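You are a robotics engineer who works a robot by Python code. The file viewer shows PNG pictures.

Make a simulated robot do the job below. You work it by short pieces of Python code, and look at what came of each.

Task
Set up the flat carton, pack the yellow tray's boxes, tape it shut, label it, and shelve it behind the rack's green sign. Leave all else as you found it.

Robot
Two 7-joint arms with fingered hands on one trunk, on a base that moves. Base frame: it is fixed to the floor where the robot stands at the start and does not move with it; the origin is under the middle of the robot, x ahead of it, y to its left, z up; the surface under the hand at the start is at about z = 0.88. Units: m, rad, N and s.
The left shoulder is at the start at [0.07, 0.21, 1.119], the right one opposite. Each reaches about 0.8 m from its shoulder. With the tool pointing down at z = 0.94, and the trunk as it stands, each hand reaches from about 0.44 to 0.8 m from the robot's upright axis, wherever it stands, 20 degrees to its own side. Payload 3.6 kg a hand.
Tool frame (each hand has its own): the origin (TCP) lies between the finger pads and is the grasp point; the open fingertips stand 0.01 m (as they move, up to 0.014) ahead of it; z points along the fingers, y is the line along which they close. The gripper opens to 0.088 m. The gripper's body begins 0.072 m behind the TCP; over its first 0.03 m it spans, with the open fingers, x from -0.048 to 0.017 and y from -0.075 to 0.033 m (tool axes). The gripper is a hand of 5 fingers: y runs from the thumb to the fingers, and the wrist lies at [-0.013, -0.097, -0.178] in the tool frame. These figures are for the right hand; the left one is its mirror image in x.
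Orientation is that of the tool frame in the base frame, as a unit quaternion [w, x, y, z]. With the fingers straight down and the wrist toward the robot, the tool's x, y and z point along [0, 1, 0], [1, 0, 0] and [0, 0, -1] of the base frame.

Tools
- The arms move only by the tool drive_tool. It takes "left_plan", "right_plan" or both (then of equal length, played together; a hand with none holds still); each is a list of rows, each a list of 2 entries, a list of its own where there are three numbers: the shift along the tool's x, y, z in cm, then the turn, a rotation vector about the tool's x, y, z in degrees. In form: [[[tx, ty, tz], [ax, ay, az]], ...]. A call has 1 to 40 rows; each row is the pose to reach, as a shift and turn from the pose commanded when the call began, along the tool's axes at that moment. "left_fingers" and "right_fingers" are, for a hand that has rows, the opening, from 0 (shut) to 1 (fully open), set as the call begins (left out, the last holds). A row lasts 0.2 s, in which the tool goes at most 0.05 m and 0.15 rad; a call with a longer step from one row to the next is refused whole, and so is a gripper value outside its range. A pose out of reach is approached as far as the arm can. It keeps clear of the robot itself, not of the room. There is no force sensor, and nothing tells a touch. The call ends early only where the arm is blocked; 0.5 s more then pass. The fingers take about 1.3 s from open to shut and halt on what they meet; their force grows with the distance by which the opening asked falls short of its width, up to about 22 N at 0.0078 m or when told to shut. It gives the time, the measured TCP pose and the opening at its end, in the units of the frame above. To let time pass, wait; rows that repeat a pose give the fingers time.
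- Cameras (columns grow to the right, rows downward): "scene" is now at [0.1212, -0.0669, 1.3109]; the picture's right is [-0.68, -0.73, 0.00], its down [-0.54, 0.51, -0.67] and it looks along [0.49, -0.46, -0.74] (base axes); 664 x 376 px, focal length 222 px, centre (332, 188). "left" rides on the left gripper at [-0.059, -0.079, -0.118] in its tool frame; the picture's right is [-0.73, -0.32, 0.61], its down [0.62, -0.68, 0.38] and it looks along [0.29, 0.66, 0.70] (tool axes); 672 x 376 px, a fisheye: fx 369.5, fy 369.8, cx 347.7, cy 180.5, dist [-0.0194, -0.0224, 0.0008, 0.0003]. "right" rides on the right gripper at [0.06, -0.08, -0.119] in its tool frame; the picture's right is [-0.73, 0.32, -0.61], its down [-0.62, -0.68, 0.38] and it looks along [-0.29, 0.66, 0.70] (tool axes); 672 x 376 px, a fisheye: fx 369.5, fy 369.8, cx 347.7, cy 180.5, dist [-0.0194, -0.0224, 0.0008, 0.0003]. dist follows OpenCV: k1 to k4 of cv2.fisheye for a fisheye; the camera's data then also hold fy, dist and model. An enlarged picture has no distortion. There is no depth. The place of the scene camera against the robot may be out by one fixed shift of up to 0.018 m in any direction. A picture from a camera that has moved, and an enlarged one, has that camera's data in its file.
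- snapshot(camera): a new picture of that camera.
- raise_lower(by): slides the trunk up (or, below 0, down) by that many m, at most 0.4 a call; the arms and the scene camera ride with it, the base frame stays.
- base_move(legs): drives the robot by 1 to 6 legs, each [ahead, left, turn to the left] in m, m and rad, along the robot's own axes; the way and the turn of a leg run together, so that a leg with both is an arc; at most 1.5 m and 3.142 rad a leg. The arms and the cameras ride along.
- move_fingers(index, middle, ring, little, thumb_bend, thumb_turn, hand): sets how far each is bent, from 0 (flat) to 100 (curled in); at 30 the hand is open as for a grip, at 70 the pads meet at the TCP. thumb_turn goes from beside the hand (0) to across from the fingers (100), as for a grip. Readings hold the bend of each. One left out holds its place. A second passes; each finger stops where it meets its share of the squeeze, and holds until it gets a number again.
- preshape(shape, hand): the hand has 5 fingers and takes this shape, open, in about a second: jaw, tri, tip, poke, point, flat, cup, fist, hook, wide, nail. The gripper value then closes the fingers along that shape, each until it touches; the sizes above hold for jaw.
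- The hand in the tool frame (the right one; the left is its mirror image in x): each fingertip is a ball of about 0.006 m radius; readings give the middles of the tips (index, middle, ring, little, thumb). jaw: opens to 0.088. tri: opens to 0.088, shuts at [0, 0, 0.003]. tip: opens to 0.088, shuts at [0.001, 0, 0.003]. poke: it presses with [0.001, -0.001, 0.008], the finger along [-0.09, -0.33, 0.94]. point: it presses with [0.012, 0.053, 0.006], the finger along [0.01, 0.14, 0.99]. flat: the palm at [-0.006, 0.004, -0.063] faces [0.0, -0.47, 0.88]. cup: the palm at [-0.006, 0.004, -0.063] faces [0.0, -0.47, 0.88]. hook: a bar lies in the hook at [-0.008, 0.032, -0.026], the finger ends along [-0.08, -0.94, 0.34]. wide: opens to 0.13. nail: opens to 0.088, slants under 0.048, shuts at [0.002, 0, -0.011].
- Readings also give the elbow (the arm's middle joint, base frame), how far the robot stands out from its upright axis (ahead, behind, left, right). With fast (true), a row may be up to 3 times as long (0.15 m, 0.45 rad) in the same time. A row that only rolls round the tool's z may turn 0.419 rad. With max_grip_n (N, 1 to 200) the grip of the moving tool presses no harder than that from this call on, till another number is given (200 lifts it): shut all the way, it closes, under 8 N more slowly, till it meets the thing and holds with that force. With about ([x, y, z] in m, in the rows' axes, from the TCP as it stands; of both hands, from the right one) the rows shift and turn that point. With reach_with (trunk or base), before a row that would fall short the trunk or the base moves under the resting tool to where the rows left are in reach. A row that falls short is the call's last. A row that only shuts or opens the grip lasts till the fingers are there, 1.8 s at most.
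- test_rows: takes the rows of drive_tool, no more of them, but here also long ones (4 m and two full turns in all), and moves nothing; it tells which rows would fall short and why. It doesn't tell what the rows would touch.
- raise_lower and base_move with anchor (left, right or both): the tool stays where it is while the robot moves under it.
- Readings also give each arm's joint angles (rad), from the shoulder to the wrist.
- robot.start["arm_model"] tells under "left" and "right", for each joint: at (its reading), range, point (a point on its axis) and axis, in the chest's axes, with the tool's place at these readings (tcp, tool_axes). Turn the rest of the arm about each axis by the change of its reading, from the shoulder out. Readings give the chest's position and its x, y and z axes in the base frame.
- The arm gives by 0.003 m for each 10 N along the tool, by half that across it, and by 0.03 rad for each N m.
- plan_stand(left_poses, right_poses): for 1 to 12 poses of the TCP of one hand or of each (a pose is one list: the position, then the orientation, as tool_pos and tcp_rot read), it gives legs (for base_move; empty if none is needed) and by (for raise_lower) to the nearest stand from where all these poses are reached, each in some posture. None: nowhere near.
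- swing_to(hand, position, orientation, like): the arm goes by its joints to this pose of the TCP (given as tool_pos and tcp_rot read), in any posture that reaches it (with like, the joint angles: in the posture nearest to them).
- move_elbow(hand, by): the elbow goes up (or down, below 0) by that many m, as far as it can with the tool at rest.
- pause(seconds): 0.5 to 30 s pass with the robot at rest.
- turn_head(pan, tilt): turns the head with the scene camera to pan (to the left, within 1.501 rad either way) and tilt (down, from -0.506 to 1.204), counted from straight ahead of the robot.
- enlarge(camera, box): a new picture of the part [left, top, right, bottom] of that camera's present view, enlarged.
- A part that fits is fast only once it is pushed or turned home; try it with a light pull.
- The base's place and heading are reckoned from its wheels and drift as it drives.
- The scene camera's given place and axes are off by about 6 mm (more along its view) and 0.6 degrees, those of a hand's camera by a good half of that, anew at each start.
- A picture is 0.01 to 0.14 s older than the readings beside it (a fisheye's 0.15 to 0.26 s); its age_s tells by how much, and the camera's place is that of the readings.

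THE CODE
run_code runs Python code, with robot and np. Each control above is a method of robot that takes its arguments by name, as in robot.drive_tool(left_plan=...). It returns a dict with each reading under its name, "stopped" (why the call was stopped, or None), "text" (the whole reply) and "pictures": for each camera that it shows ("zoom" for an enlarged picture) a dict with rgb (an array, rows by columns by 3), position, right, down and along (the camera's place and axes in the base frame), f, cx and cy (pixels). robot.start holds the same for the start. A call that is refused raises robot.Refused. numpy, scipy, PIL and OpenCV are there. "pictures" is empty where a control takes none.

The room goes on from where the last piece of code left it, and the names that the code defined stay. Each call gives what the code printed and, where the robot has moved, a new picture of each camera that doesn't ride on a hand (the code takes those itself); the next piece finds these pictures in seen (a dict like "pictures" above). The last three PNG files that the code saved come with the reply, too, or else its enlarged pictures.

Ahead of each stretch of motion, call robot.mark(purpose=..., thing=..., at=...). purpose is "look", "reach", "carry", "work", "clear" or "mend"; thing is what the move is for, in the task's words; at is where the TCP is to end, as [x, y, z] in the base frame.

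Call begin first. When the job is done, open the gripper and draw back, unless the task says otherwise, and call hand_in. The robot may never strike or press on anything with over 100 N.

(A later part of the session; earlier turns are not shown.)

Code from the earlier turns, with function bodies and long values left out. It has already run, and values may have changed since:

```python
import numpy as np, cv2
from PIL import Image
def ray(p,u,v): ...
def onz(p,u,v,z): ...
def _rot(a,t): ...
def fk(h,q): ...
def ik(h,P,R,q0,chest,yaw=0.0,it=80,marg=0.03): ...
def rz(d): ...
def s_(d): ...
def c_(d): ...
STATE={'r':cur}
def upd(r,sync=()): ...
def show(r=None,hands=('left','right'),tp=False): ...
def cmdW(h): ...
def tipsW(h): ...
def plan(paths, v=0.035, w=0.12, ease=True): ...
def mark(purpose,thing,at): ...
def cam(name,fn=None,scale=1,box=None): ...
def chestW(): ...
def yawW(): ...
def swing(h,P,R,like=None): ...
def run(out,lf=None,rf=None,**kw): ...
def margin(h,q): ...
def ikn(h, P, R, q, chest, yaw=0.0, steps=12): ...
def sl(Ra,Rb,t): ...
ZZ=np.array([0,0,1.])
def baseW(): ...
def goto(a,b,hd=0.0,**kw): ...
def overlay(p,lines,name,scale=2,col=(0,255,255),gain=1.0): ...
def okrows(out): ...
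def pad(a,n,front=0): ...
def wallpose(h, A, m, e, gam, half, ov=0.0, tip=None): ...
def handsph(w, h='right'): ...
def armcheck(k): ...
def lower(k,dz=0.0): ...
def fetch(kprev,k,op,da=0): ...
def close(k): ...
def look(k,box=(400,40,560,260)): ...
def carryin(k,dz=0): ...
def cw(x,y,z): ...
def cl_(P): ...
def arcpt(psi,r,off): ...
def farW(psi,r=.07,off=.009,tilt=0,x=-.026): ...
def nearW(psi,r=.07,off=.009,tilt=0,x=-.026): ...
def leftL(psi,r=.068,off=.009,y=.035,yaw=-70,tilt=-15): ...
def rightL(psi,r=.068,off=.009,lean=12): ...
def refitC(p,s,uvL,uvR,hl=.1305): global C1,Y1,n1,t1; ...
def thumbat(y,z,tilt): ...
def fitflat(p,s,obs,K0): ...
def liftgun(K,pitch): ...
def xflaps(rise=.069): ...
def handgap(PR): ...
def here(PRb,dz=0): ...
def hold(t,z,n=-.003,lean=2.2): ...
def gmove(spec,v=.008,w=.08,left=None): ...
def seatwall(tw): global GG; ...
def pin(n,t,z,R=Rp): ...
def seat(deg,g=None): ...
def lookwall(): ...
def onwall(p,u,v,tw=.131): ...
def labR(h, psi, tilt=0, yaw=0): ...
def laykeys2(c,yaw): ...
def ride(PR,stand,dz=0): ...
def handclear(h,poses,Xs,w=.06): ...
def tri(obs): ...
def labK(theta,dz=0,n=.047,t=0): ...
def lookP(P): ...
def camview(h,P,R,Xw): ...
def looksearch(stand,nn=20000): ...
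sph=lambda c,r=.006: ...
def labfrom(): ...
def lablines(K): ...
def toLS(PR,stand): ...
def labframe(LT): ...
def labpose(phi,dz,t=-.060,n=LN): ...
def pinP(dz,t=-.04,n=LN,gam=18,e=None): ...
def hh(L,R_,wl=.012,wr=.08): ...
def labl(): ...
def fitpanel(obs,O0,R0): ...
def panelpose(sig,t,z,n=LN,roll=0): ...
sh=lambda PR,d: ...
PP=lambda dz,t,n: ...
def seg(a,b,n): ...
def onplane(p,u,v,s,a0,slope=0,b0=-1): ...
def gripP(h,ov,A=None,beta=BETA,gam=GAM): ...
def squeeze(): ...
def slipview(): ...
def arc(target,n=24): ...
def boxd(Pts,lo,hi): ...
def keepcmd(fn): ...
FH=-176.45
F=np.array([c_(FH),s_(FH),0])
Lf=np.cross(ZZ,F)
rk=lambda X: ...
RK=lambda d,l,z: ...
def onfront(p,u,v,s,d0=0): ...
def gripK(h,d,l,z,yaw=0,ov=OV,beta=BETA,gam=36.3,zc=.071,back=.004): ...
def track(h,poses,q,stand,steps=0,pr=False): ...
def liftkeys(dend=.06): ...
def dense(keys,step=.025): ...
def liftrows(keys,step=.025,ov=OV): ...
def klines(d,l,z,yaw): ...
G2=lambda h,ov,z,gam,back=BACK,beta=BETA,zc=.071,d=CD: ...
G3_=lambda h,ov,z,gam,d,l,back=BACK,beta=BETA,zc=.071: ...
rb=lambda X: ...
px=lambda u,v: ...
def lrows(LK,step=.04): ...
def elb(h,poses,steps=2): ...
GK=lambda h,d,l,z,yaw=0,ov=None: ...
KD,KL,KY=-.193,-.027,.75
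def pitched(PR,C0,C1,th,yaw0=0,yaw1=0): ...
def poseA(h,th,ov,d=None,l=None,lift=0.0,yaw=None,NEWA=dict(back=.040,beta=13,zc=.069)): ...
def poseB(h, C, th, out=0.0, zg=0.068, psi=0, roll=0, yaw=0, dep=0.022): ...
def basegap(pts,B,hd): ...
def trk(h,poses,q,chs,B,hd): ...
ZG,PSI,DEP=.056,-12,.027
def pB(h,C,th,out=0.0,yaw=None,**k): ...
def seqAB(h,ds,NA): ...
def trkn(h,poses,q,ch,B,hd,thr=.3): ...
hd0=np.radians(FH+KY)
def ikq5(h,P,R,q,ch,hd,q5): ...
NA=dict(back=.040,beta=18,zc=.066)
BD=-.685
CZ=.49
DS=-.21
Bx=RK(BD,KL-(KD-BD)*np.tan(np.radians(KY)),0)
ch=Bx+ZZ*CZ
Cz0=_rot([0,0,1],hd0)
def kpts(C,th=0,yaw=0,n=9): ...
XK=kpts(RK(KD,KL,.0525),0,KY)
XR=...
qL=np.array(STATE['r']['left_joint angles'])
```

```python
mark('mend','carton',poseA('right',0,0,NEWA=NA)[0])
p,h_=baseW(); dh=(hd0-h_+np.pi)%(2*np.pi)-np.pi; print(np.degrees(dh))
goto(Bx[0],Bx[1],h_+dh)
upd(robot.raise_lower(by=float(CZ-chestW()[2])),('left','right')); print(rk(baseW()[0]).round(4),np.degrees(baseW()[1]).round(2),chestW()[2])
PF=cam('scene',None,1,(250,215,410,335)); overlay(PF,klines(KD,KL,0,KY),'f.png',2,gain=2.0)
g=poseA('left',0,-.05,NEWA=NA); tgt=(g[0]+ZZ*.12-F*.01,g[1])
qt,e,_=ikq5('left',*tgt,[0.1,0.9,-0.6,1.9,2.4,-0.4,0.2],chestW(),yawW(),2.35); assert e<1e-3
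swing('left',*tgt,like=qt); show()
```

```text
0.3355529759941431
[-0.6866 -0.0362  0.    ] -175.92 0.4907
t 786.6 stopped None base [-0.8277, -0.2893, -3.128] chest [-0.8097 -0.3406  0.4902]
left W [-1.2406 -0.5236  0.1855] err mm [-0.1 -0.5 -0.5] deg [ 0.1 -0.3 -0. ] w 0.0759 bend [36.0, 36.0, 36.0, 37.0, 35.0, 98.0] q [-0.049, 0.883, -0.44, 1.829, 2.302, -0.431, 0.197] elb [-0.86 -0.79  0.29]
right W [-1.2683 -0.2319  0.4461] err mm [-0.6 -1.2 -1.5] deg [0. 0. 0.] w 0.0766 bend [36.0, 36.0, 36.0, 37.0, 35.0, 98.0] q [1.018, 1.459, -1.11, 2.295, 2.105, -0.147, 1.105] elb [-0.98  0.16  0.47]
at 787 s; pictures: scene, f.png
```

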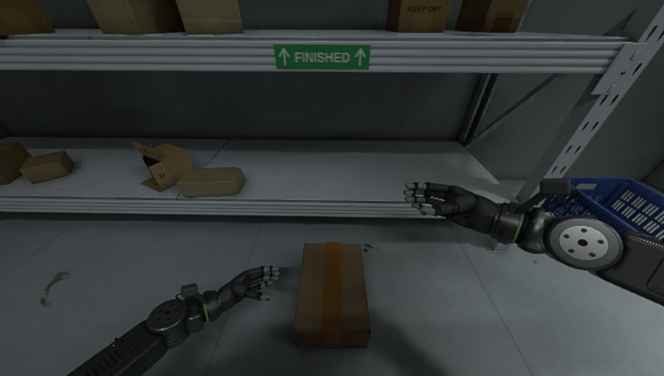

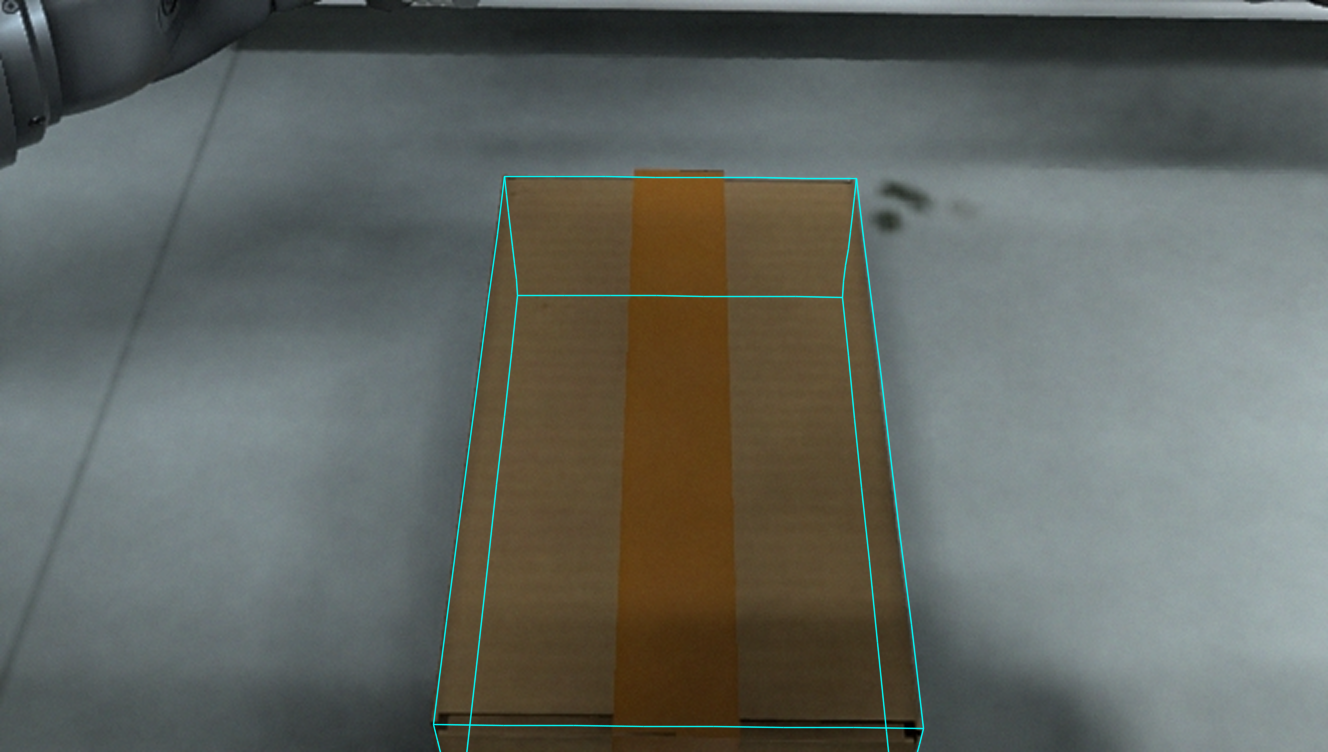

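```python
def up(PR,z,f=0): return (PR[0]+ZZ*z+F*f,PR[1])
gr=poseA('right',0,-.04,NEWA=NA); gl=poseA('left',0,-.035,NEWA=NA)
orr=plan({'right':[up(gr,.12,-.005),up(poseA('right',0,-.022,NEWA=NA),.02),poseA('right',0,-.009,NEWA=NA)]},[.04,.03,.012])['right']
ol=plan({'left':[up(gl,.07),up(poseA('left',0,-.022,NEWA=NA),.02),poseA('left',0,-.009,NEWA=NA)]},[.008,.015,.01])['left']
n=max(len(ol),len(orr)); out={'left':pad(ol,n),'right':pad(orr,n)}; print(len(ol),len(orr))
B,hd=baseW()
for h in out:
    w,g,dq,qs=trkn(h,out[h],STATE['r'][h+'_joint angles'],chestW(),B,hd); print(h,w,g,dq,qs[-1].round(2),min(handclear(h,out[h],kpts(RK(KD,KL,.0525),0,KY,25),.075)))
    assert g>.075 and w>.15
assert okrows(out)
run(out); show()
def gaps():
    B,hd=baseW(); return {h:round(basegap((_rot([0,0,1],hd)@fk(h,np.array(STATE['r'][h+'_joint angles']))[2].T).T+chestW(),B,hd),3) for h in('left','right')}
print(gaps())
for h in out: print([rk(np.array(t)).round(4).tolist() for t in tipsW(h)])
PF=cam('scene',None,1,(220,225,440,360)); overlay(PF,klines(KD,KL,0,KY),'f.png',2,gain=2.0)
pr=cam('right'); overlay(pr,klines(KD,KL,0,KY),'r.png',1.5,gain=1.8)
pl=cam('left'); overlay(pl,klines(KD,KL,0,KY),'l.png',1.5,gain=1.8)
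```

```text
14 13
left 0.56 0.097 0.06 [ 0.02  0.51 -0.46  1.37  2.28 -0.62 -0.14] 0.008
right 0.24 0.093 0.32 [ 0.04  0.54 -0.5   1.36  2.35 -0.61 -0.18] 0.008
t 790.0 stopped None base [-0.8277, -0.2893, -3.128] chest [-0.8097 -0.3407  0.4902]
left W [-1.2541 -0.4807  0.0662] err mm [-0.6  2.1  0.2] deg [-0.1 -0.1 -0.1] w 0.0759 bend [36.0, 36.0, 36.0, 37.0, 35.0, 98.0] q [0.016, 0.503, -0.447, 1.372, 2.25, -0.627, -0.117] elb [-0.88 -0.7   0.21]
right W [-1.2702 -0.265   0.0653] err mm [-0.1 -1.5 -0.7] deg [-0.2 -0.2  0. ] w 0.0766 bend [36.0, 36.0, 36.0, 37.0, 35.0, 98.0] q [0.045, 0.55, -0.525, 1.361, 2.381, -0.597, -0.192] elb [-0.94  0.01  0.22]
{'left': 0.095, 'right': 0.095}
[[-0.1917, 0.0785, 0.0573], [-0.1954, 0.0783, 0.0424], [-0.2007, 0.0813, 0.0311], [-0.2061, 0.0945, 0.0187], [-0.2755, 0.0761, 0.0798]]
[[-0.1885, -0.1324, 0.0566], [-0.1935, -0.1329, 0.0424], [-0.1964, -0.1371, 0.0298], [-0.202, -0.1494, 0.0182], [-0.2736, -0.1329, 0.0795]]
at 790 s; pictures: scene, f.png, r.png, l.png
```

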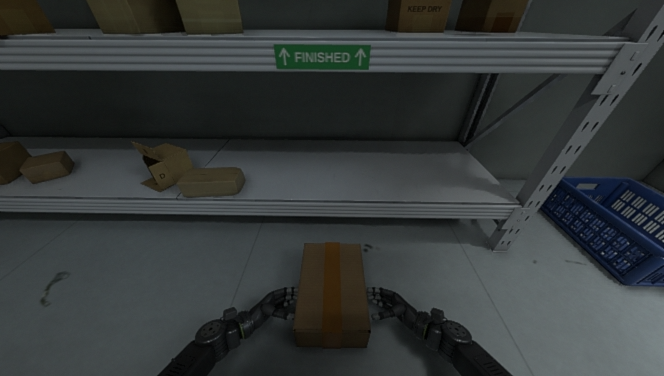

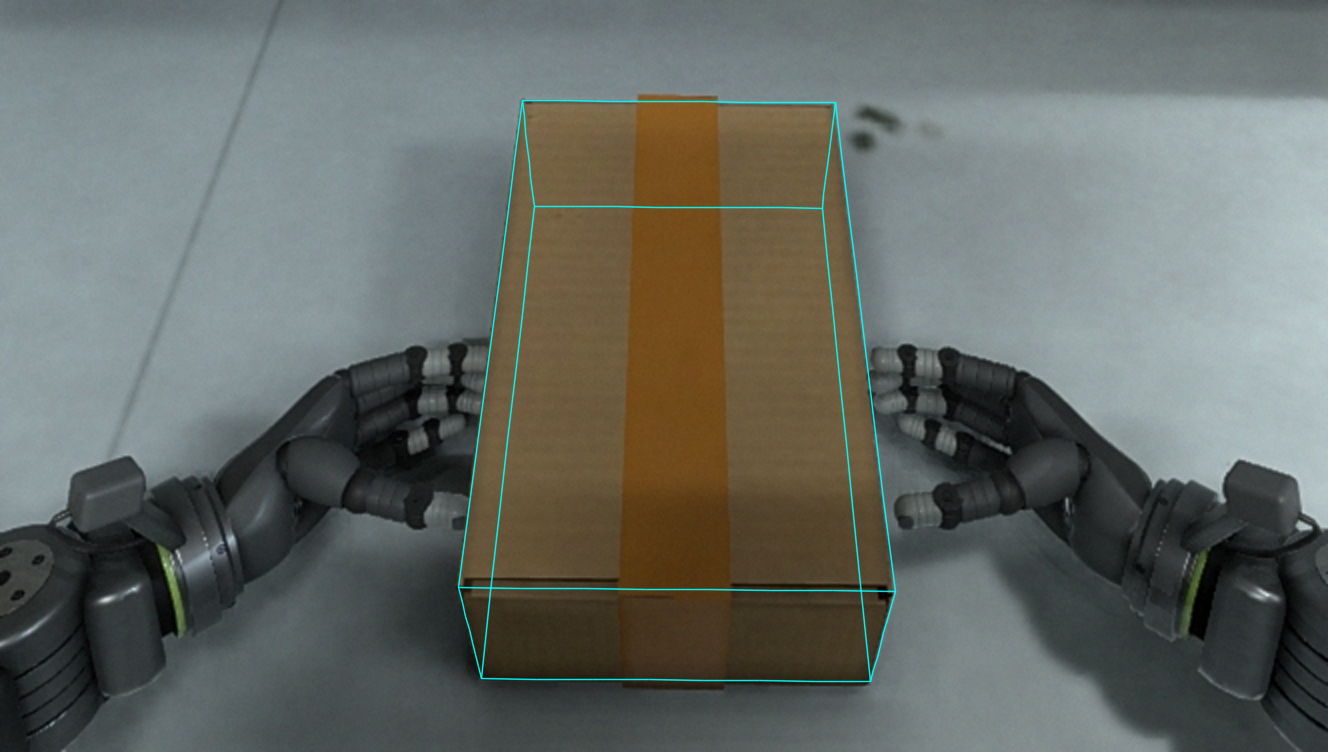

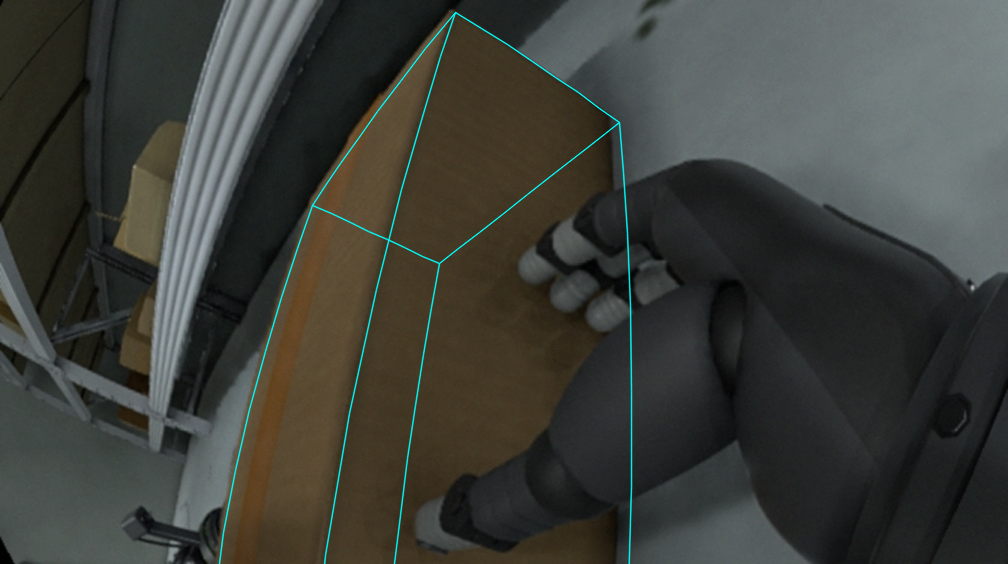

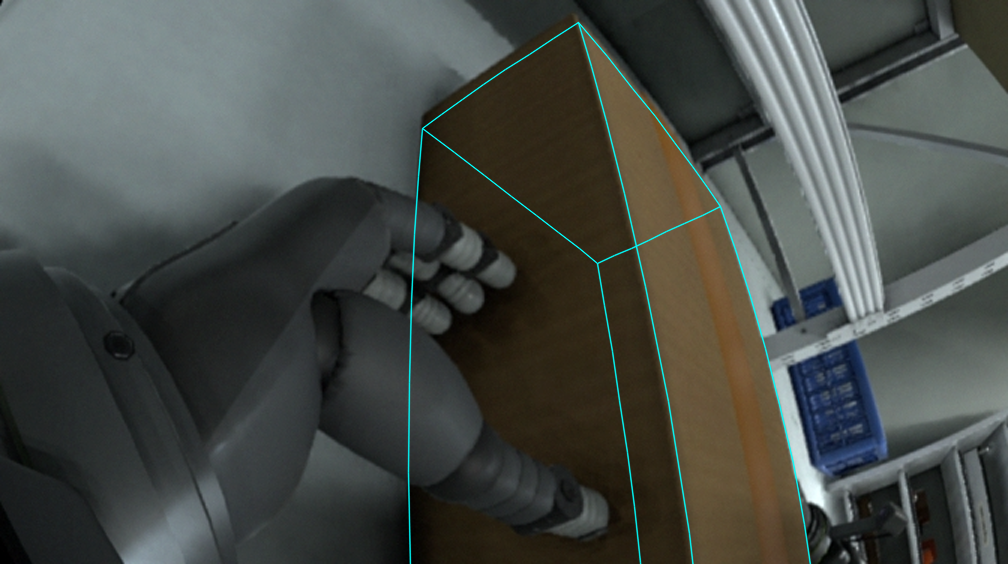

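```python
KL=-.0238; OVA=.0058
out=plan({h:[poseA(h,0,-.001,NEWA=NA),poseA(h,0,OVA,NEWA=NA)] for h in('left','right')},v=[.006,.003]); assert okrows(out)
try: run(out)
except RuntimeError as e: print(e)
squeeze(); print(gaps())
PGl=cam('left'); PGr=cam('right')
ths=np.r_[0,np.linspace(4,90,24)]
def rowsA(h,ths): return [poseA(h,t,OVA,d=KD+(DS-KD)*t/90,lift=.004+.004*min(1,t/5)*min(1,(90-t)/5+.5),NEWA=NA) for t in ths]
outA={h:rowsA(h,ths) for h in('left','right')}
for h in outA:
    w,g,dq,qs=trkn(h,outA[h],STATE['r'][h+'_joint angles'],chestW(),B,hd); print(h,w,g,dq,qs[-1].round(2), [rk(outA[h][i][0]).round(3).tolist() for i in(0,1,2,-1)])
print(okrows(outA))
```

```text
left err tool mm [-0.6  1.2 -6.7] rot [-0.   0.2 -0.2] bend [36.0, 36.0, 36.0, 37.0, 37.0, 98.0] tips [[-0.005, 0.043, 0.003], [0.008, 0.043, 0.002], [0.023, 0.043, 0.0], [-0.0, -0.046, 0.002]]
right err tool mm [-2.6  1.2 -6.4] rot [0.1 0.1 0.2] bend [36.0, 36.0, 36.0, 37.0, 38.0, 98.0] tips [[0.005, 0.044, 0.004], [-0.009, 0.043, 0.003], [-0.023, 0.044, -0.001], [0.001, -0.045, 0.001]]
span 0.2036 cmd 0.1904
{'left': 0.094, 'right': 0.091}
left 0.32 0.093 0.17 [ 1.    0.81 -1.39  1.41  2.22 -1.09  1.94] [[-0.234, 0.071, 0.07], [-0.234, 0.071, 0.085], [-0.234, 0.071, 0.096], [-0.198, 0.072, 0.176]]
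right 0.38 0.092 0.16 [ 1.23  0.79 -1.75  1.4   2.48 -0.98  1.8 ] [[-0.232, -0.12, 0.07], [-0.232, -0.12, 0.085], [-0.231, -0.119, 0.096], [-0.195, -0.119, 0.176]]
True
at 792 s; pictures: scene
```

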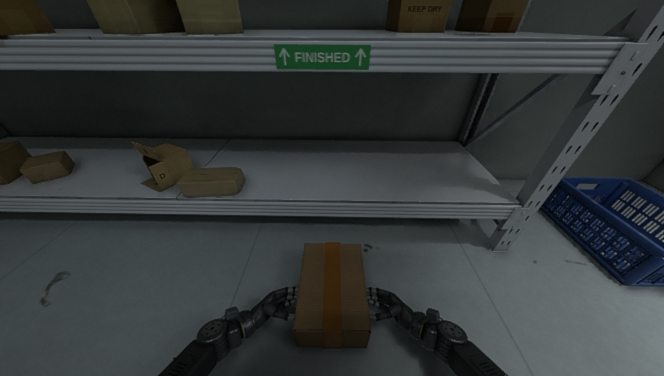

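```python
for h in outA: outA[h]=outA[h]+[poseA(h,90,OVA,d=DS,lift=z,NEWA=NA) for z in(.003,.0005)]
assert okrows(outA)
mark('mend','carton',outA['right'][-1][0])
try: run(outA)
except RuntimeError as e: print(e)
squeeze(); show()
def kl2(C,th,yaw=0):
    Rr=rz(yaw)@_rot(Lf,np.radians(th)); c=lambda x,y,z:C+Rr@(x*.093*Lf+y*.13*F+z*.0525*ZZ); L=[]
    for zz in(-1,1): L.append([c(x,y,zz) for x,y in[(-1,-1),(-1,1),(1,1),(1,-1),(-1,-1)]])
    for x in(-1,1):
        for y in(-1,1): L.append([c(x,y,-1),c(x,y,1)])
    return [[a+(b-a)*f for a,b in zip(l_,l_[1:]) for f in np.linspace(0,1,8)] for l_ in L]
PF=cam('scene',None,1,(200,195,460,345)); overlay(PF,kl2(RK(DS,KL,.13),90,KY),'f.png',2,gain=2.0)
_=slipview()
```

```text
left err tool mm [-2.3  0.4 -4.7] rot [-1.1 -0.1 -0.1] bend [34.0, 26.0, 36.0, 37.0, 33.0, 98.0] tips [[-0.006, 0.047, 0.003], [0.009, 0.056, 0.002], [0.024, 0.043, -0.0], [-0.0, -0.044, 0.003]]
right err tool mm [ 2.2  4.7 -2.5] rot [-1.3 -0.1  0.1] bend [35.0, 25.0, 36.0, 37.0, 36.0, 97.0] tips [[0.006, 0.045, 0.003], [-0.007, 0.057, 0.002], [-0.023, 0.044, -0.001], [0.002, -0.042, 0.003]]
span 0.1978 cmd 0.1904
t 797.8 stopped None base [-0.8278, -0.2893, -3.127] chest [-0.8107 -0.3392  0.4926]
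left W [-1.2927 -0.479   0.1696] err mm [-1.7 -4.8 -1. ] deg [-1.1 -0.2 -0.2] w 0.0808 bend [34.0, 26.0, 36.0, 37.0, 33.0, 98.0] q [1.04, 0.801, -1.454, 1.391, 2.244, -1.082, 1.918] elb [-1.05 -0.77  0.38]
right W [-1.306  -0.2818  0.1655] err mm [-0.8  2.6 -5.1] deg [1.2 0.  0.5] w 0.0787 bend [35.0, 25.0, 36.0, 37.0, 36.0, 97.0] q [1.236, 0.789, -1.773, 1.393, 2.473, -0.969, 1.796] elb [-1.13  0.04  0.41]
at 798 s; pictures: scene, f.png, slip.png
```

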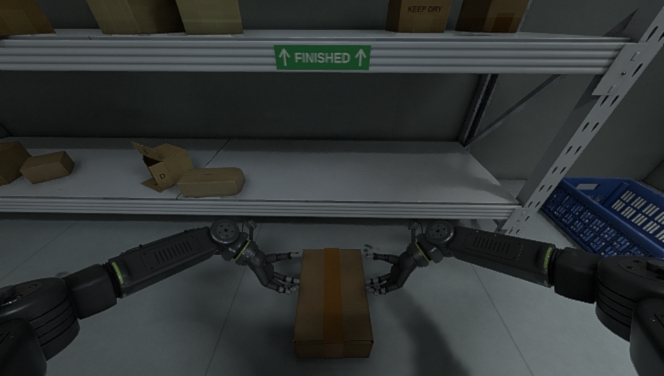

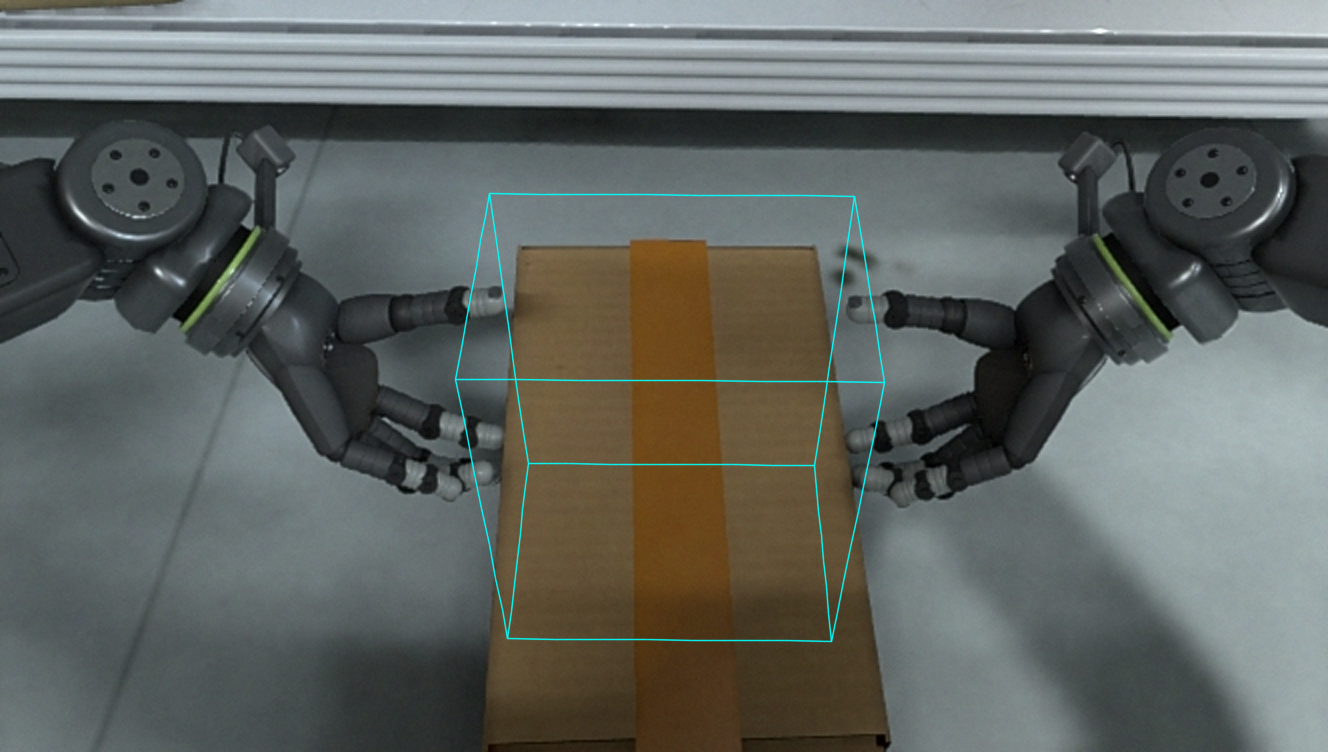

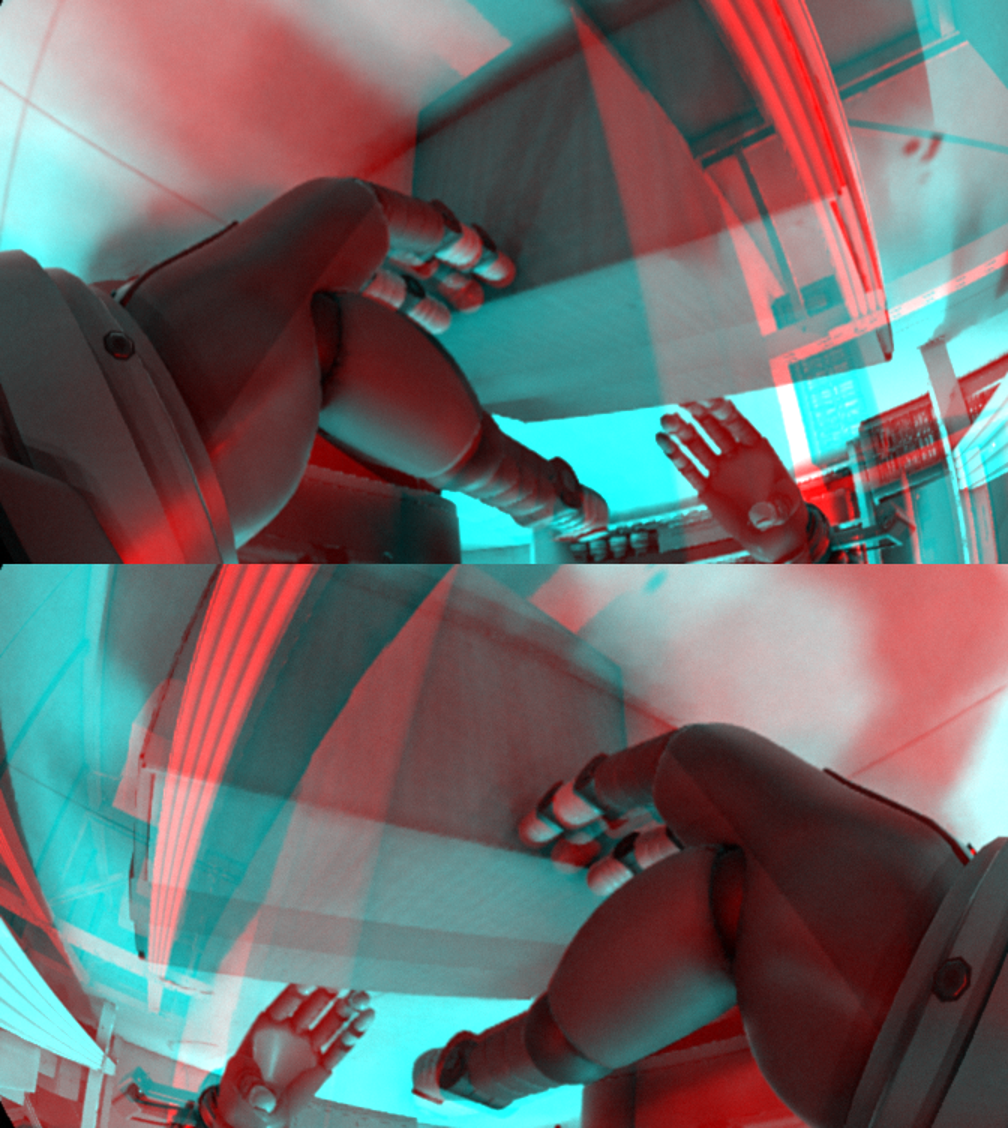

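```python
PF=cam('scene',None,1,(240,235,425,370)); im=np.clip(PF['rgb'].astype(float)*2,0,255).astype(np.uint8); print(im.shape); Image.fromarray(im).resize((im.shape[1]*2,im.shape[0]*2),Image.BICUBIC).save('f.png')
pr=cam('right'); overlay(pr,klines(KD-.02,KL,0,KY),'r.png',1.5,gain=1.8)
pl=cam('left'); overlay(pl,klines(KD-.02,KL,0,KY),'l.png',1.5,gain=1.8)
for h in out: print([rk(np.array(t)).round(4).tolist() for t in tipsW(h)])
```

```text
(376, 664, 3)
[[-0.2052, 0.0753, 0.1229], [-0.2213, 0.0764, 0.119], [-0.2315, 0.0781, 0.1364], [-0.2433, 0.0901, 0.1418], [-0.1816, 0.0712, 0.2112]]
[[-0.2028, -0.1205, 0.1204], [-0.2188, -0.1218, 0.1136], [-0.2299, -0.1246, 0.1304], [-0.2413, -0.1371, 0.1365], [-0.1797, -0.1166, 0.2043]]
at 798 s; pictures: f.png, r.png, l.png
```

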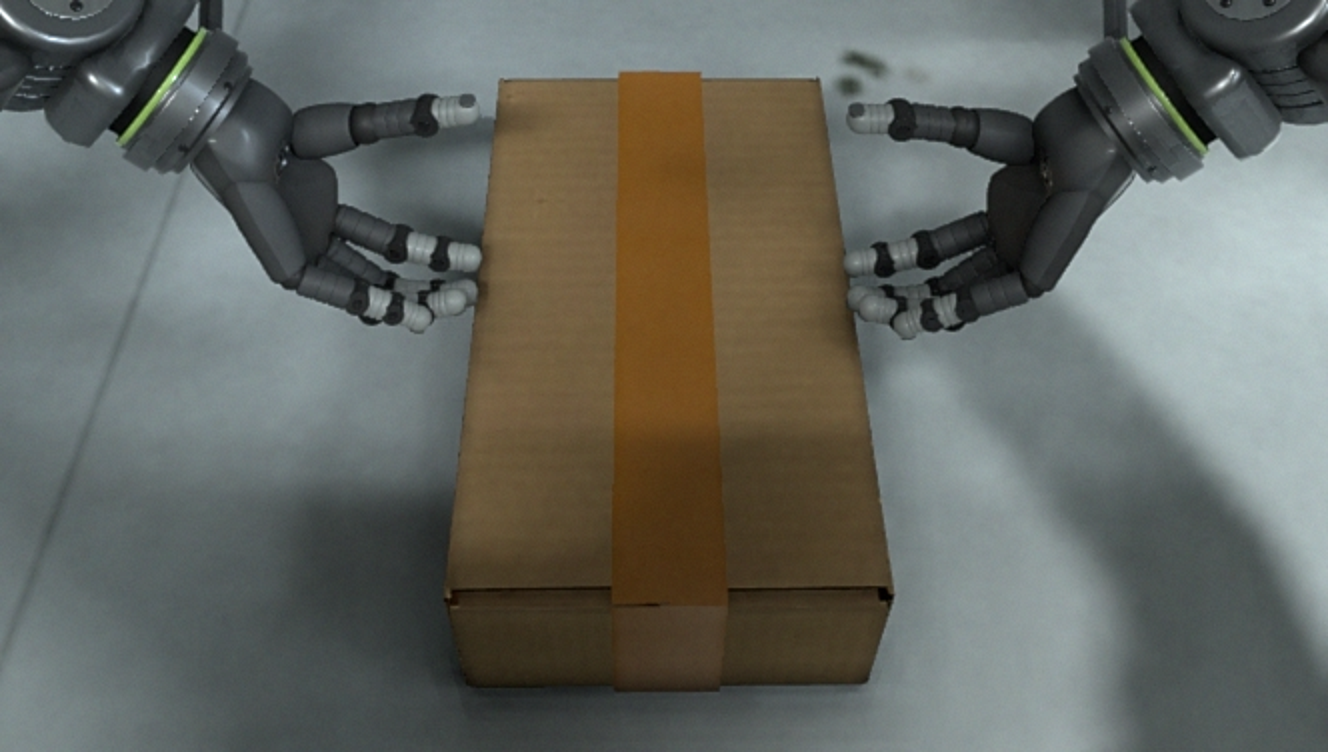

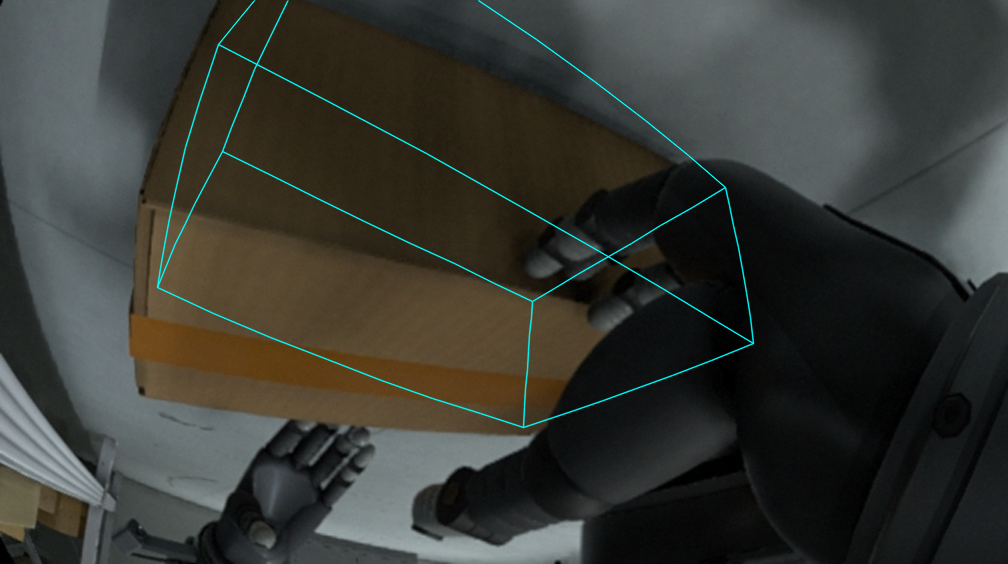

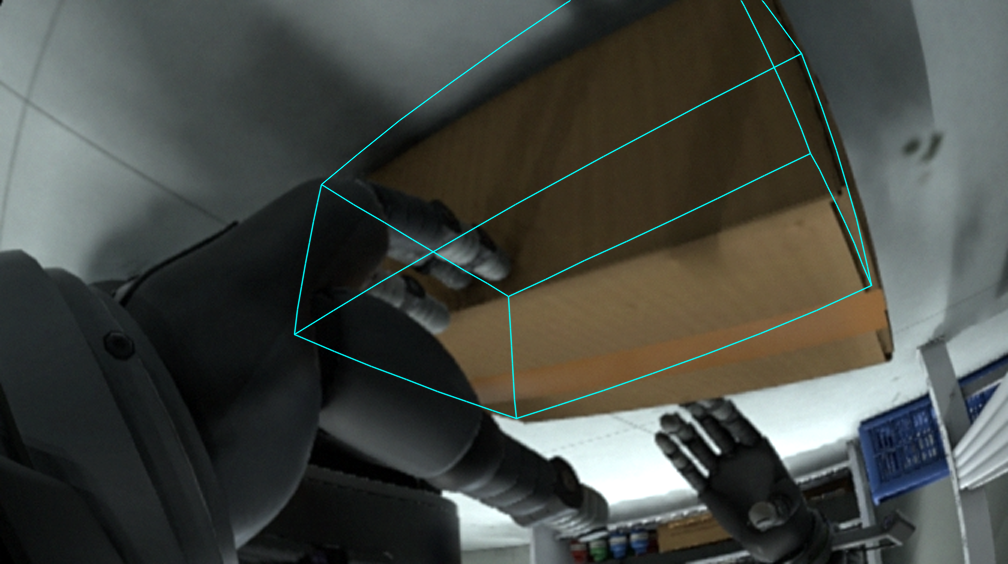

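```python
from scipy.optimize import least_squares
def fitK(obs,x0):
    # obs: (pic,scale,(u,v),(fy,lx,z) signs); x: d,l,z,pitch,yaw,roll
    def pts(x,s): return RK(*x[:3])+rz(x[4])@_rot(Lf,np.radians(x[3]))@_rot(F,np.radians(x[5]))@(s[0]*.131*F+s[1]*.0925*Lf+s[2]*.051*ZZ)
    def res(x):
        r=[]
        for p,sc,(u,v),s in obs:
            o,d=ray(p,(u+.5)/sc-.5,(v+.5)/sc-.5); X=pts(x,s)-o; r+=list(X-d*(X@d))
        return np.array(r)*1000
    s=least_squares(res,x0); print('fit',s.x.round(4),'rms mm',np.sqrt((s.fun**2).mean()).round(2)); 
    print('lowest near/far',[rk(pts(s.x,(a,0,-1))).round(4).tolist() for a in(-1,1)])
    return s.x
xK=fitK([(PF,2,(499,79),(1,1,1)),(PF,2,(819,78),(1,-1,1)),(PF,2,(893,597),(-1,-1,1)),(PF,2,(446,600),(-1,1,1)),(PF,2,(467,686),(-1,1,-1)),(PF,2,(867,683),(-1,-1,-1)),
 (pr,1.5,(141,196),(1,-1,1)),(pr,1.5,(138,395),(1,1,1)),(pl,1.5,(843,192),(1,1,1)),(pl,1.5,(891,358),(1,-1,1))],[-.21,-.025,.07,0,0,0])
```

```text
fit [-0.2248 -0.0255  0.0919 -3.6318  2.707   1.8915] rms mm 6.67
lowest near/far [[-0.3522, -0.0298, 0.0327], [-0.0911, -0.0174, 0.0493]]
at 798 s; pictures: none, as the robot has not moved
```

```python
xK=fitK([(PF,2,(499,79),(1,1,1)),(PF,2,(819,78),(1,-1,1)),(PF,2,(893,597),(-1,-1,1)),(PF,2,(446,600),(-1,1,1)),(PF,2,(467,686),(-1,1,-1)),(PF,2,(867,683),(-1,-1,-1))],[-.21,-.025,.07,0,0,0])
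PF2=cam('scene',None,1,(240,235,425,370)); pr2=cam('right'); pl2=cam('left')
L=kl2(RK(*xK[:3]),xK[3],xK[4])
overlay(PF2,L,'f.png',2,gain=2); overlay(pr2,L,'r.png',1.5,gain=1.8); overlay(pl2,L,'l.png',1.5,gain=1.8)
```

```text
fit [-0.2154 -0.0269  0.0531  0.3022  2.0232  0.5132] rms mm 0.45
lowest near/far [[-0.3466, -0.031, 0.0028], [-0.0848, -0.0218, 0.0014]]
at 798 s; pictures: f.png, r.png, l.png
```

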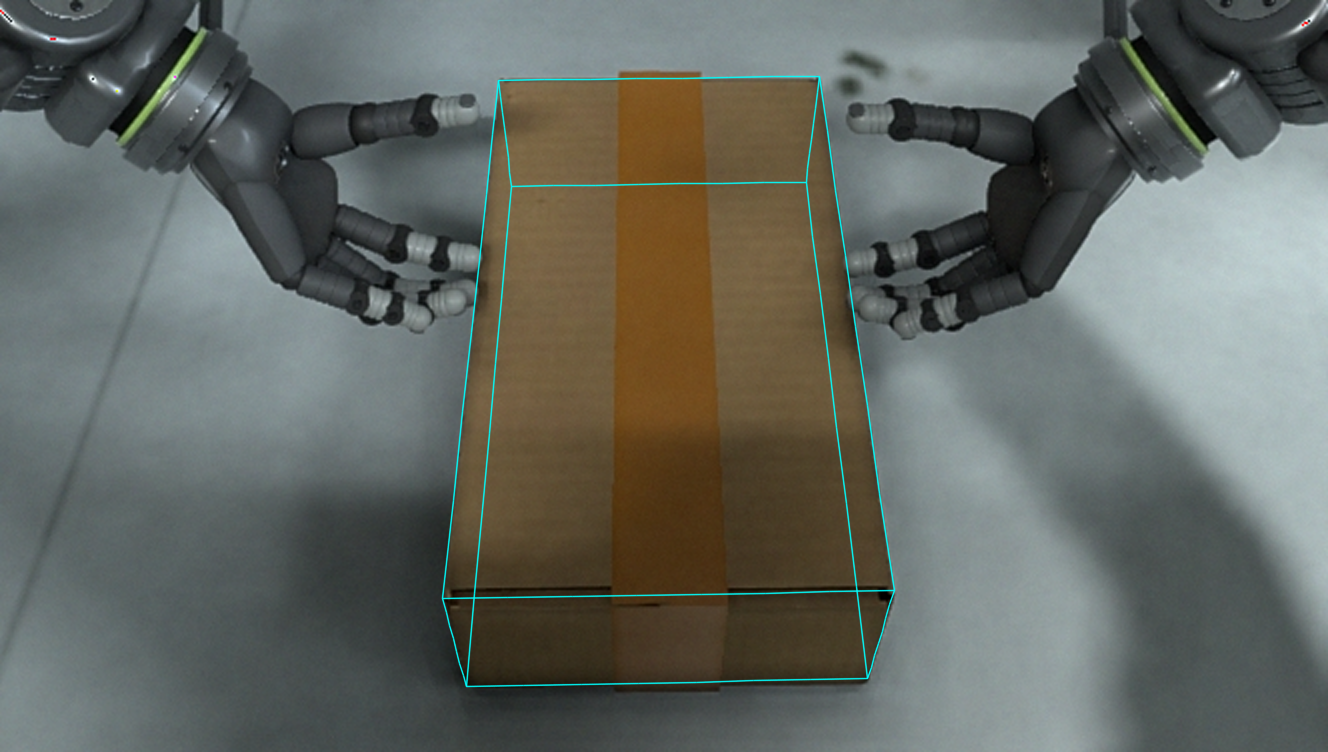

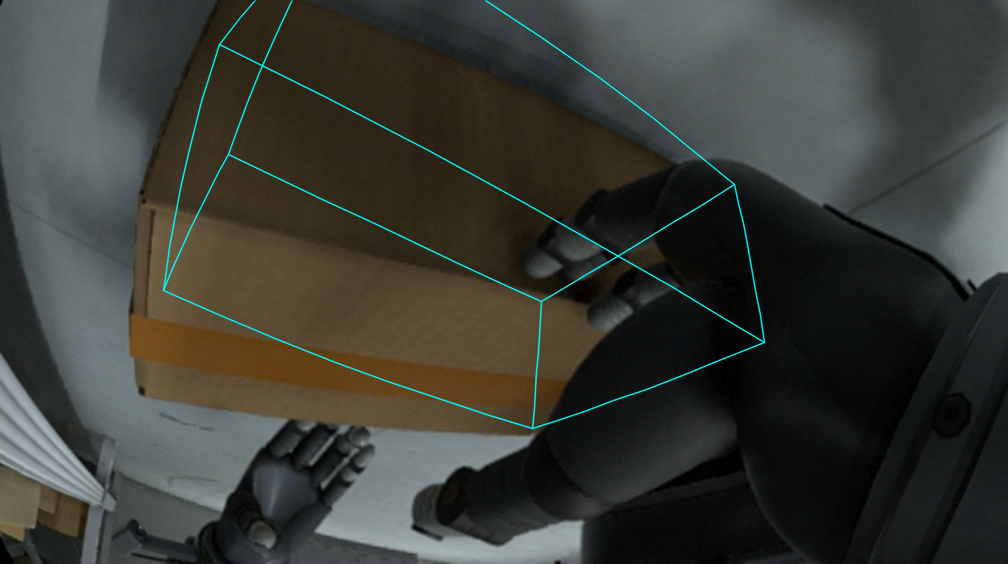

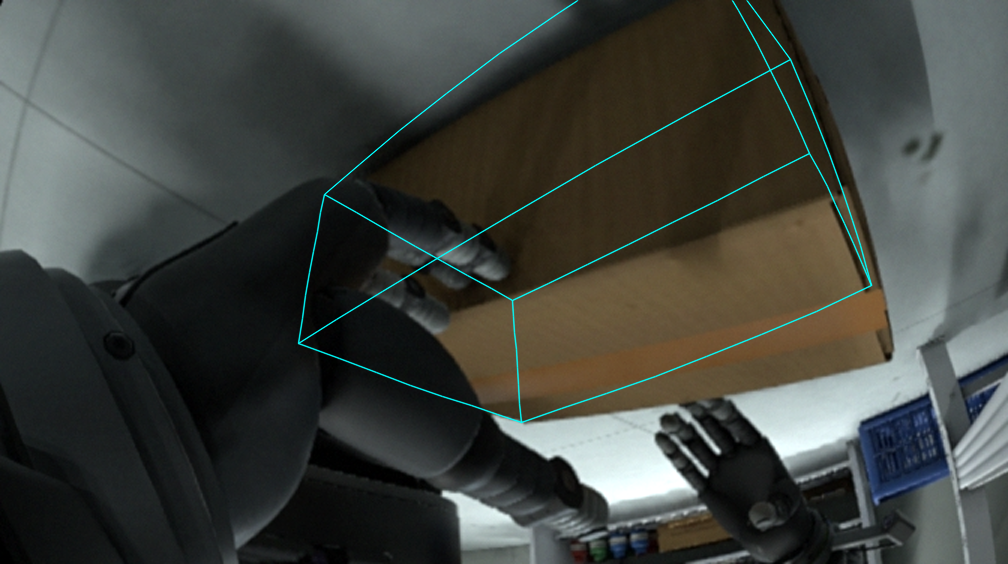

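```python
cs=np.array([rk(onz(PF,(u+.5)/2-.5,(v+.5)/2-.5,.103)) for u,v in [(499,79),(819,78),(893,597),(446,600)]]); print(cs.round(4), cs.mean(0).round(4))
for a,b in((3,0),(2,1)): print('wall yaw',np.degrees(np.arctan2(cs[b,1]-cs[a,1],cs[b,0]-cs[a,0])).round(2))
KD,KL,KY=-.214,-.0245,1.5
AA,BB=.215,.070
def poseC(h,th,ov,piv,b0=20,b1=95,dz=0):
    Fw=rz(KY)@F; E=RK(KD,KL,0)+Fw*(.131+(piv-(KD+.131)))
    A=E+Fw*(-AA*c_(th)+BB*s_(th))+ZZ*(AA*s_(th)+BB*c_(th)+dz); be=b0+(b1-b0)*th/90
    Lw=rz(KY)@Lf; m=Lw if h=='right' else -Lw
    return wallpose(h,A,m,Fw*c_(be)-ZZ*s_(be),37,.092,ov,tip=np.array([0,0,.003]))
def pivf(th,p1): return (KD+.131)+(p1-(KD+.131))*np.clip((th-4)/56,0,1)
B,hd=baseW()
for p1 in(-.19,-.22):
  for b0,b1 in((20,95),(28,95),(20,80)):
    for h in('left','right'):
        a0=cmdW(h); c0=poseC(h,0,-.03,KD+.131,b0,b1); T_=[(a0[0]+(c0[0]-a0[0])*f,sl(a0[1],c0[1],f)) for f in np.linspace(0,1,12)]
        S=[poseC(h,t,0,pivf(t,p1),b0,b1) for t in range(0,91,5)]
        w0,g0,dq0,qs0=trkn(h,T_,STATE['r'][h+'_joint angles'],chestW(),B,hd)
        w,g,dq,qs=trkn(h,S,qs0[-1],chestW(),B,hd); C,rad=handsph(.0,h)
        print(p1,b0,b1,h,w0,g0,'|',w,g,dq,qs[0].round(2),qs[-1].round(2),'floor',((S[0][0]+C@S[0][1].T)[:,2]-rad).min().round(3))
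```

```text
[[-0.0862  0.0711  0.103 ]
 [-0.0816 -0.1152  0.103 ]
 [-0.3429 -0.1242  0.103 ]
 [-0.3477  0.0606  0.103 ]] [-0.2146 -0.0269  0.103 ]
wall yaw 2.3
wall yaw 1.97
-0.19 20 95 left 0.34 0.126 | 0.31 0.111 0.24 [-0.17  0.61 -0.48  1.58  2.36 -0.52 -0.19] [ 1.29  0.72 -1.7   1.21  2.51 -0.99  1.64] floor 0.017
-0.19 20 95 right 0.31 0.126 | 0.32 0.112 0.22 [-0.11  0.64 -0.56  1.55  2.45 -0.52 -0.24] [ 1.3   0.68 -1.72  1.15  2.54 -1.02  1.6 ] floor 0.017
-0.19 28 95 left 0.34 0.141 | 0.32 0.124 0.22 [-0.11  0.7  -0.6   1.63  2.35 -0.43  0.01] [ 1.31  0.72 -1.74  1.21  2.54 -0.98  1.62] floor 0.017
-0.19 28 95 right 0.31 0.142 | 0.3 0.124 0.2 [-0.05  0.73 -0.68  1.6   2.45 -0.43 -0.06] [ 1.3   0.68 -1.71  1.15  2.53 -1.02  1.61] floor 0.017
-0.19 20 80 left 0.34 0.126 | 0.32 0.111 0.21 [-0.17  0.61 -0.48  1.58  2.36 -0.52 -0.19] [ 1.29  0.79 -1.74  1.35  2.51 -0.75  1.44] floor 0.017
-0.19 20 80 right 0.31 0.126 | 0.33 0.112 0.19 [-0.11  0.64 -0.56  1.55  2.45 -0.52 -0.24] [ 1.3   0.75 -1.75  1.3   2.53 -0.78  1.41] floor 0.017
-0.22 20 95 left 0.34 0.126 | 0.3 0.111 0.26 [-0.17  0.61 -0.48  1.58  2.36 -0.52 -0.19] [ 1.34  0.81 -1.8   1.38  2.54 -0.88  1.64] floor 0.017
-0.22 20 95 right 0.31 0.126 | 0.3 0.112 0.23 [-0.11  0.64 -0.56  1.55  2.45 -0.52 -0.24] [ 1.32  0.77 -1.76  1.34  2.52 -0.93  1.64] floor 0.017
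-0.22 28 95 left 0.34 0.141 | 0.31 0.124 0.23 [-0.11  0.7  -0.6   1.63  2.35 -0.43  0.01] [ 1.34  0.8  -1.81  1.38  2.55 -0.88  1.64] floor 0.017
-0.22 28 95 right 0.31 0.142 | 0.32 0.124 0.21 [-0.05  0.73 -0.68  1.6   2.45 -0.43 -0.06] [ 1.3   0.77 -1.74  1.34  2.51 -0.93  1.65] floor 0.017
-0.22 20 80 left 0.34 0.126 | 0.31 0.111 0.23 [-0.17  0.61 -0.48  1.58  2.36 -0.52 -0.19] [ 1.35  0.86 -1.85  1.5   2.54 -0.65  1.43] floor 0.017
-0.22 20 80 right 0.31 0.126 | 0.31 0.112 0.21 [-0.11  0.64 -0.56  1.55  2.45 -0.52 -0.24] [ 1.33  0.83 -1.8   1.46  2.52 -0.7   1.43] floor 0.017
at 798 s; pictures: none, as the robot has not moved
```

```python
KY=2.0; B0,B1,PV1=20,100,-.21
ks={}
for h in('left','right'):
    a0=cmdW(h); m=Lf if h=='right' else -Lf; c0=poseC(h,0,-.028,KD+.131,B0,B1)
    ks[h]=[(a0[0]-m*.03+ZZ*.005,sl(a0[1],c0[1],.1)),(.35*a0[0]+.65*c0[0]-m*.015+ZZ*.01,sl(a0[1],c0[1],.7)),c0,poseC(h,0,-.008,KD+.131,B0,B1)]
out=plan(ks,[.015,.03,.025,.01],.13); print(len(out['left']))
XK=kpts(RK(KD,KL,.0525),0,KY,27)
for h in out:
    w,g,dq,qs=trkn(h,out[h],STATE['r'][h+'_joint angles'],chestW(),B,hd); hc=handclear(h,out[h][:6],XK,.075)+handclear(h,out[h][6:],XK,.0); print(h,w,g,dq,hc); assert g>.08 and w>.2 and min(hc)>0
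assert okrows(out)
mark('mend','carton',poseC('right',0,0,KD+.131,B0,B1)[0])
run(out,lf=0,rf=0,max_grip_n=200); show(); print(gaps())
for h in out: print([rk(np.array(t)).round(4).tolist() for t in tipsW(h)])
PF=cam('scene',None,1,(220,235,440,370)); overlay(PF,klines(KD,KL,0,KY),'f.png',2,gain=2.0)
pr=cam('right'); overlay(pr,klines(KD,KL,0,KY),'r.png',1.5,gain=1.8)
pl=cam('left'); overlay(pl,klines(KD,KL,0,KY),'l.png',1.5,gain=1.8)
```

```text
16
left 0.35 0.115 0.28 [0.019, 0.031, 0.033, 0.031, 0.028, 0.026, 0.037, 0.032, 0.029, 0.029, 0.03, 0.029, 0.027, 0.022, 0.011, 0.006]
right 0.32 0.12 0.26 [0.018, 0.03, 0.034, 0.034, 0.032, 0.03, 0.04, 0.034, 0.03, 0.029, 0.028, 0.027, 0.026, 0.023, 0.012, 0.006]
t 801.8 stopped None base [-0.8277, -0.2893, -3.128] chest [-0.8096 -0.3412  0.4891]
left W [-1.1865 -0.478   0.0696] err mm [ 0.  -0.3 -0.4] deg [-0.  -0.1  0.1] w 0.0 bend [71.0, 72.0, 71.0, 71.0, 76.0, 100.0] q [-0.188, 0.616, -0.459, 1.593, 2.365, -0.525, -0.187] elb [-0.83 -0.72  0.23]
right W [-1.207  -0.2626  0.0701] err mm [ 0.6 -1.9  0.1] deg [ 0.2 -0.2 -0.1] w 0.0 bend [72.0, 72.0, 71.0, 71.0, 75.0, 100.0] q [-0.115, 0.667, -0.55, 1.562, 2.461, -0.534, -0.236] elb [-0.9   0.04  0.24]
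{'left': 0.115, 'right': 0.117}
[[-0.2998, 0.0782, 0.0749], [-0.3049, 0.0794, 0.0587], [-0.3071, 0.0811, 0.0472], [-0.3102, 0.0917, 0.034], [-0.3003, 0.0822, 0.0672]]
[[-0.2937, -0.1321, 0.0743], [-0.297, -0.1324, 0.0598], [-0.2996, -0.1347, 0.0475], [-0.3034, -0.1451, 0.035], [-0.2925, -0.1365, 0.0674]]
at 802 s; pictures: scene, f.png, r.png, l.png
```

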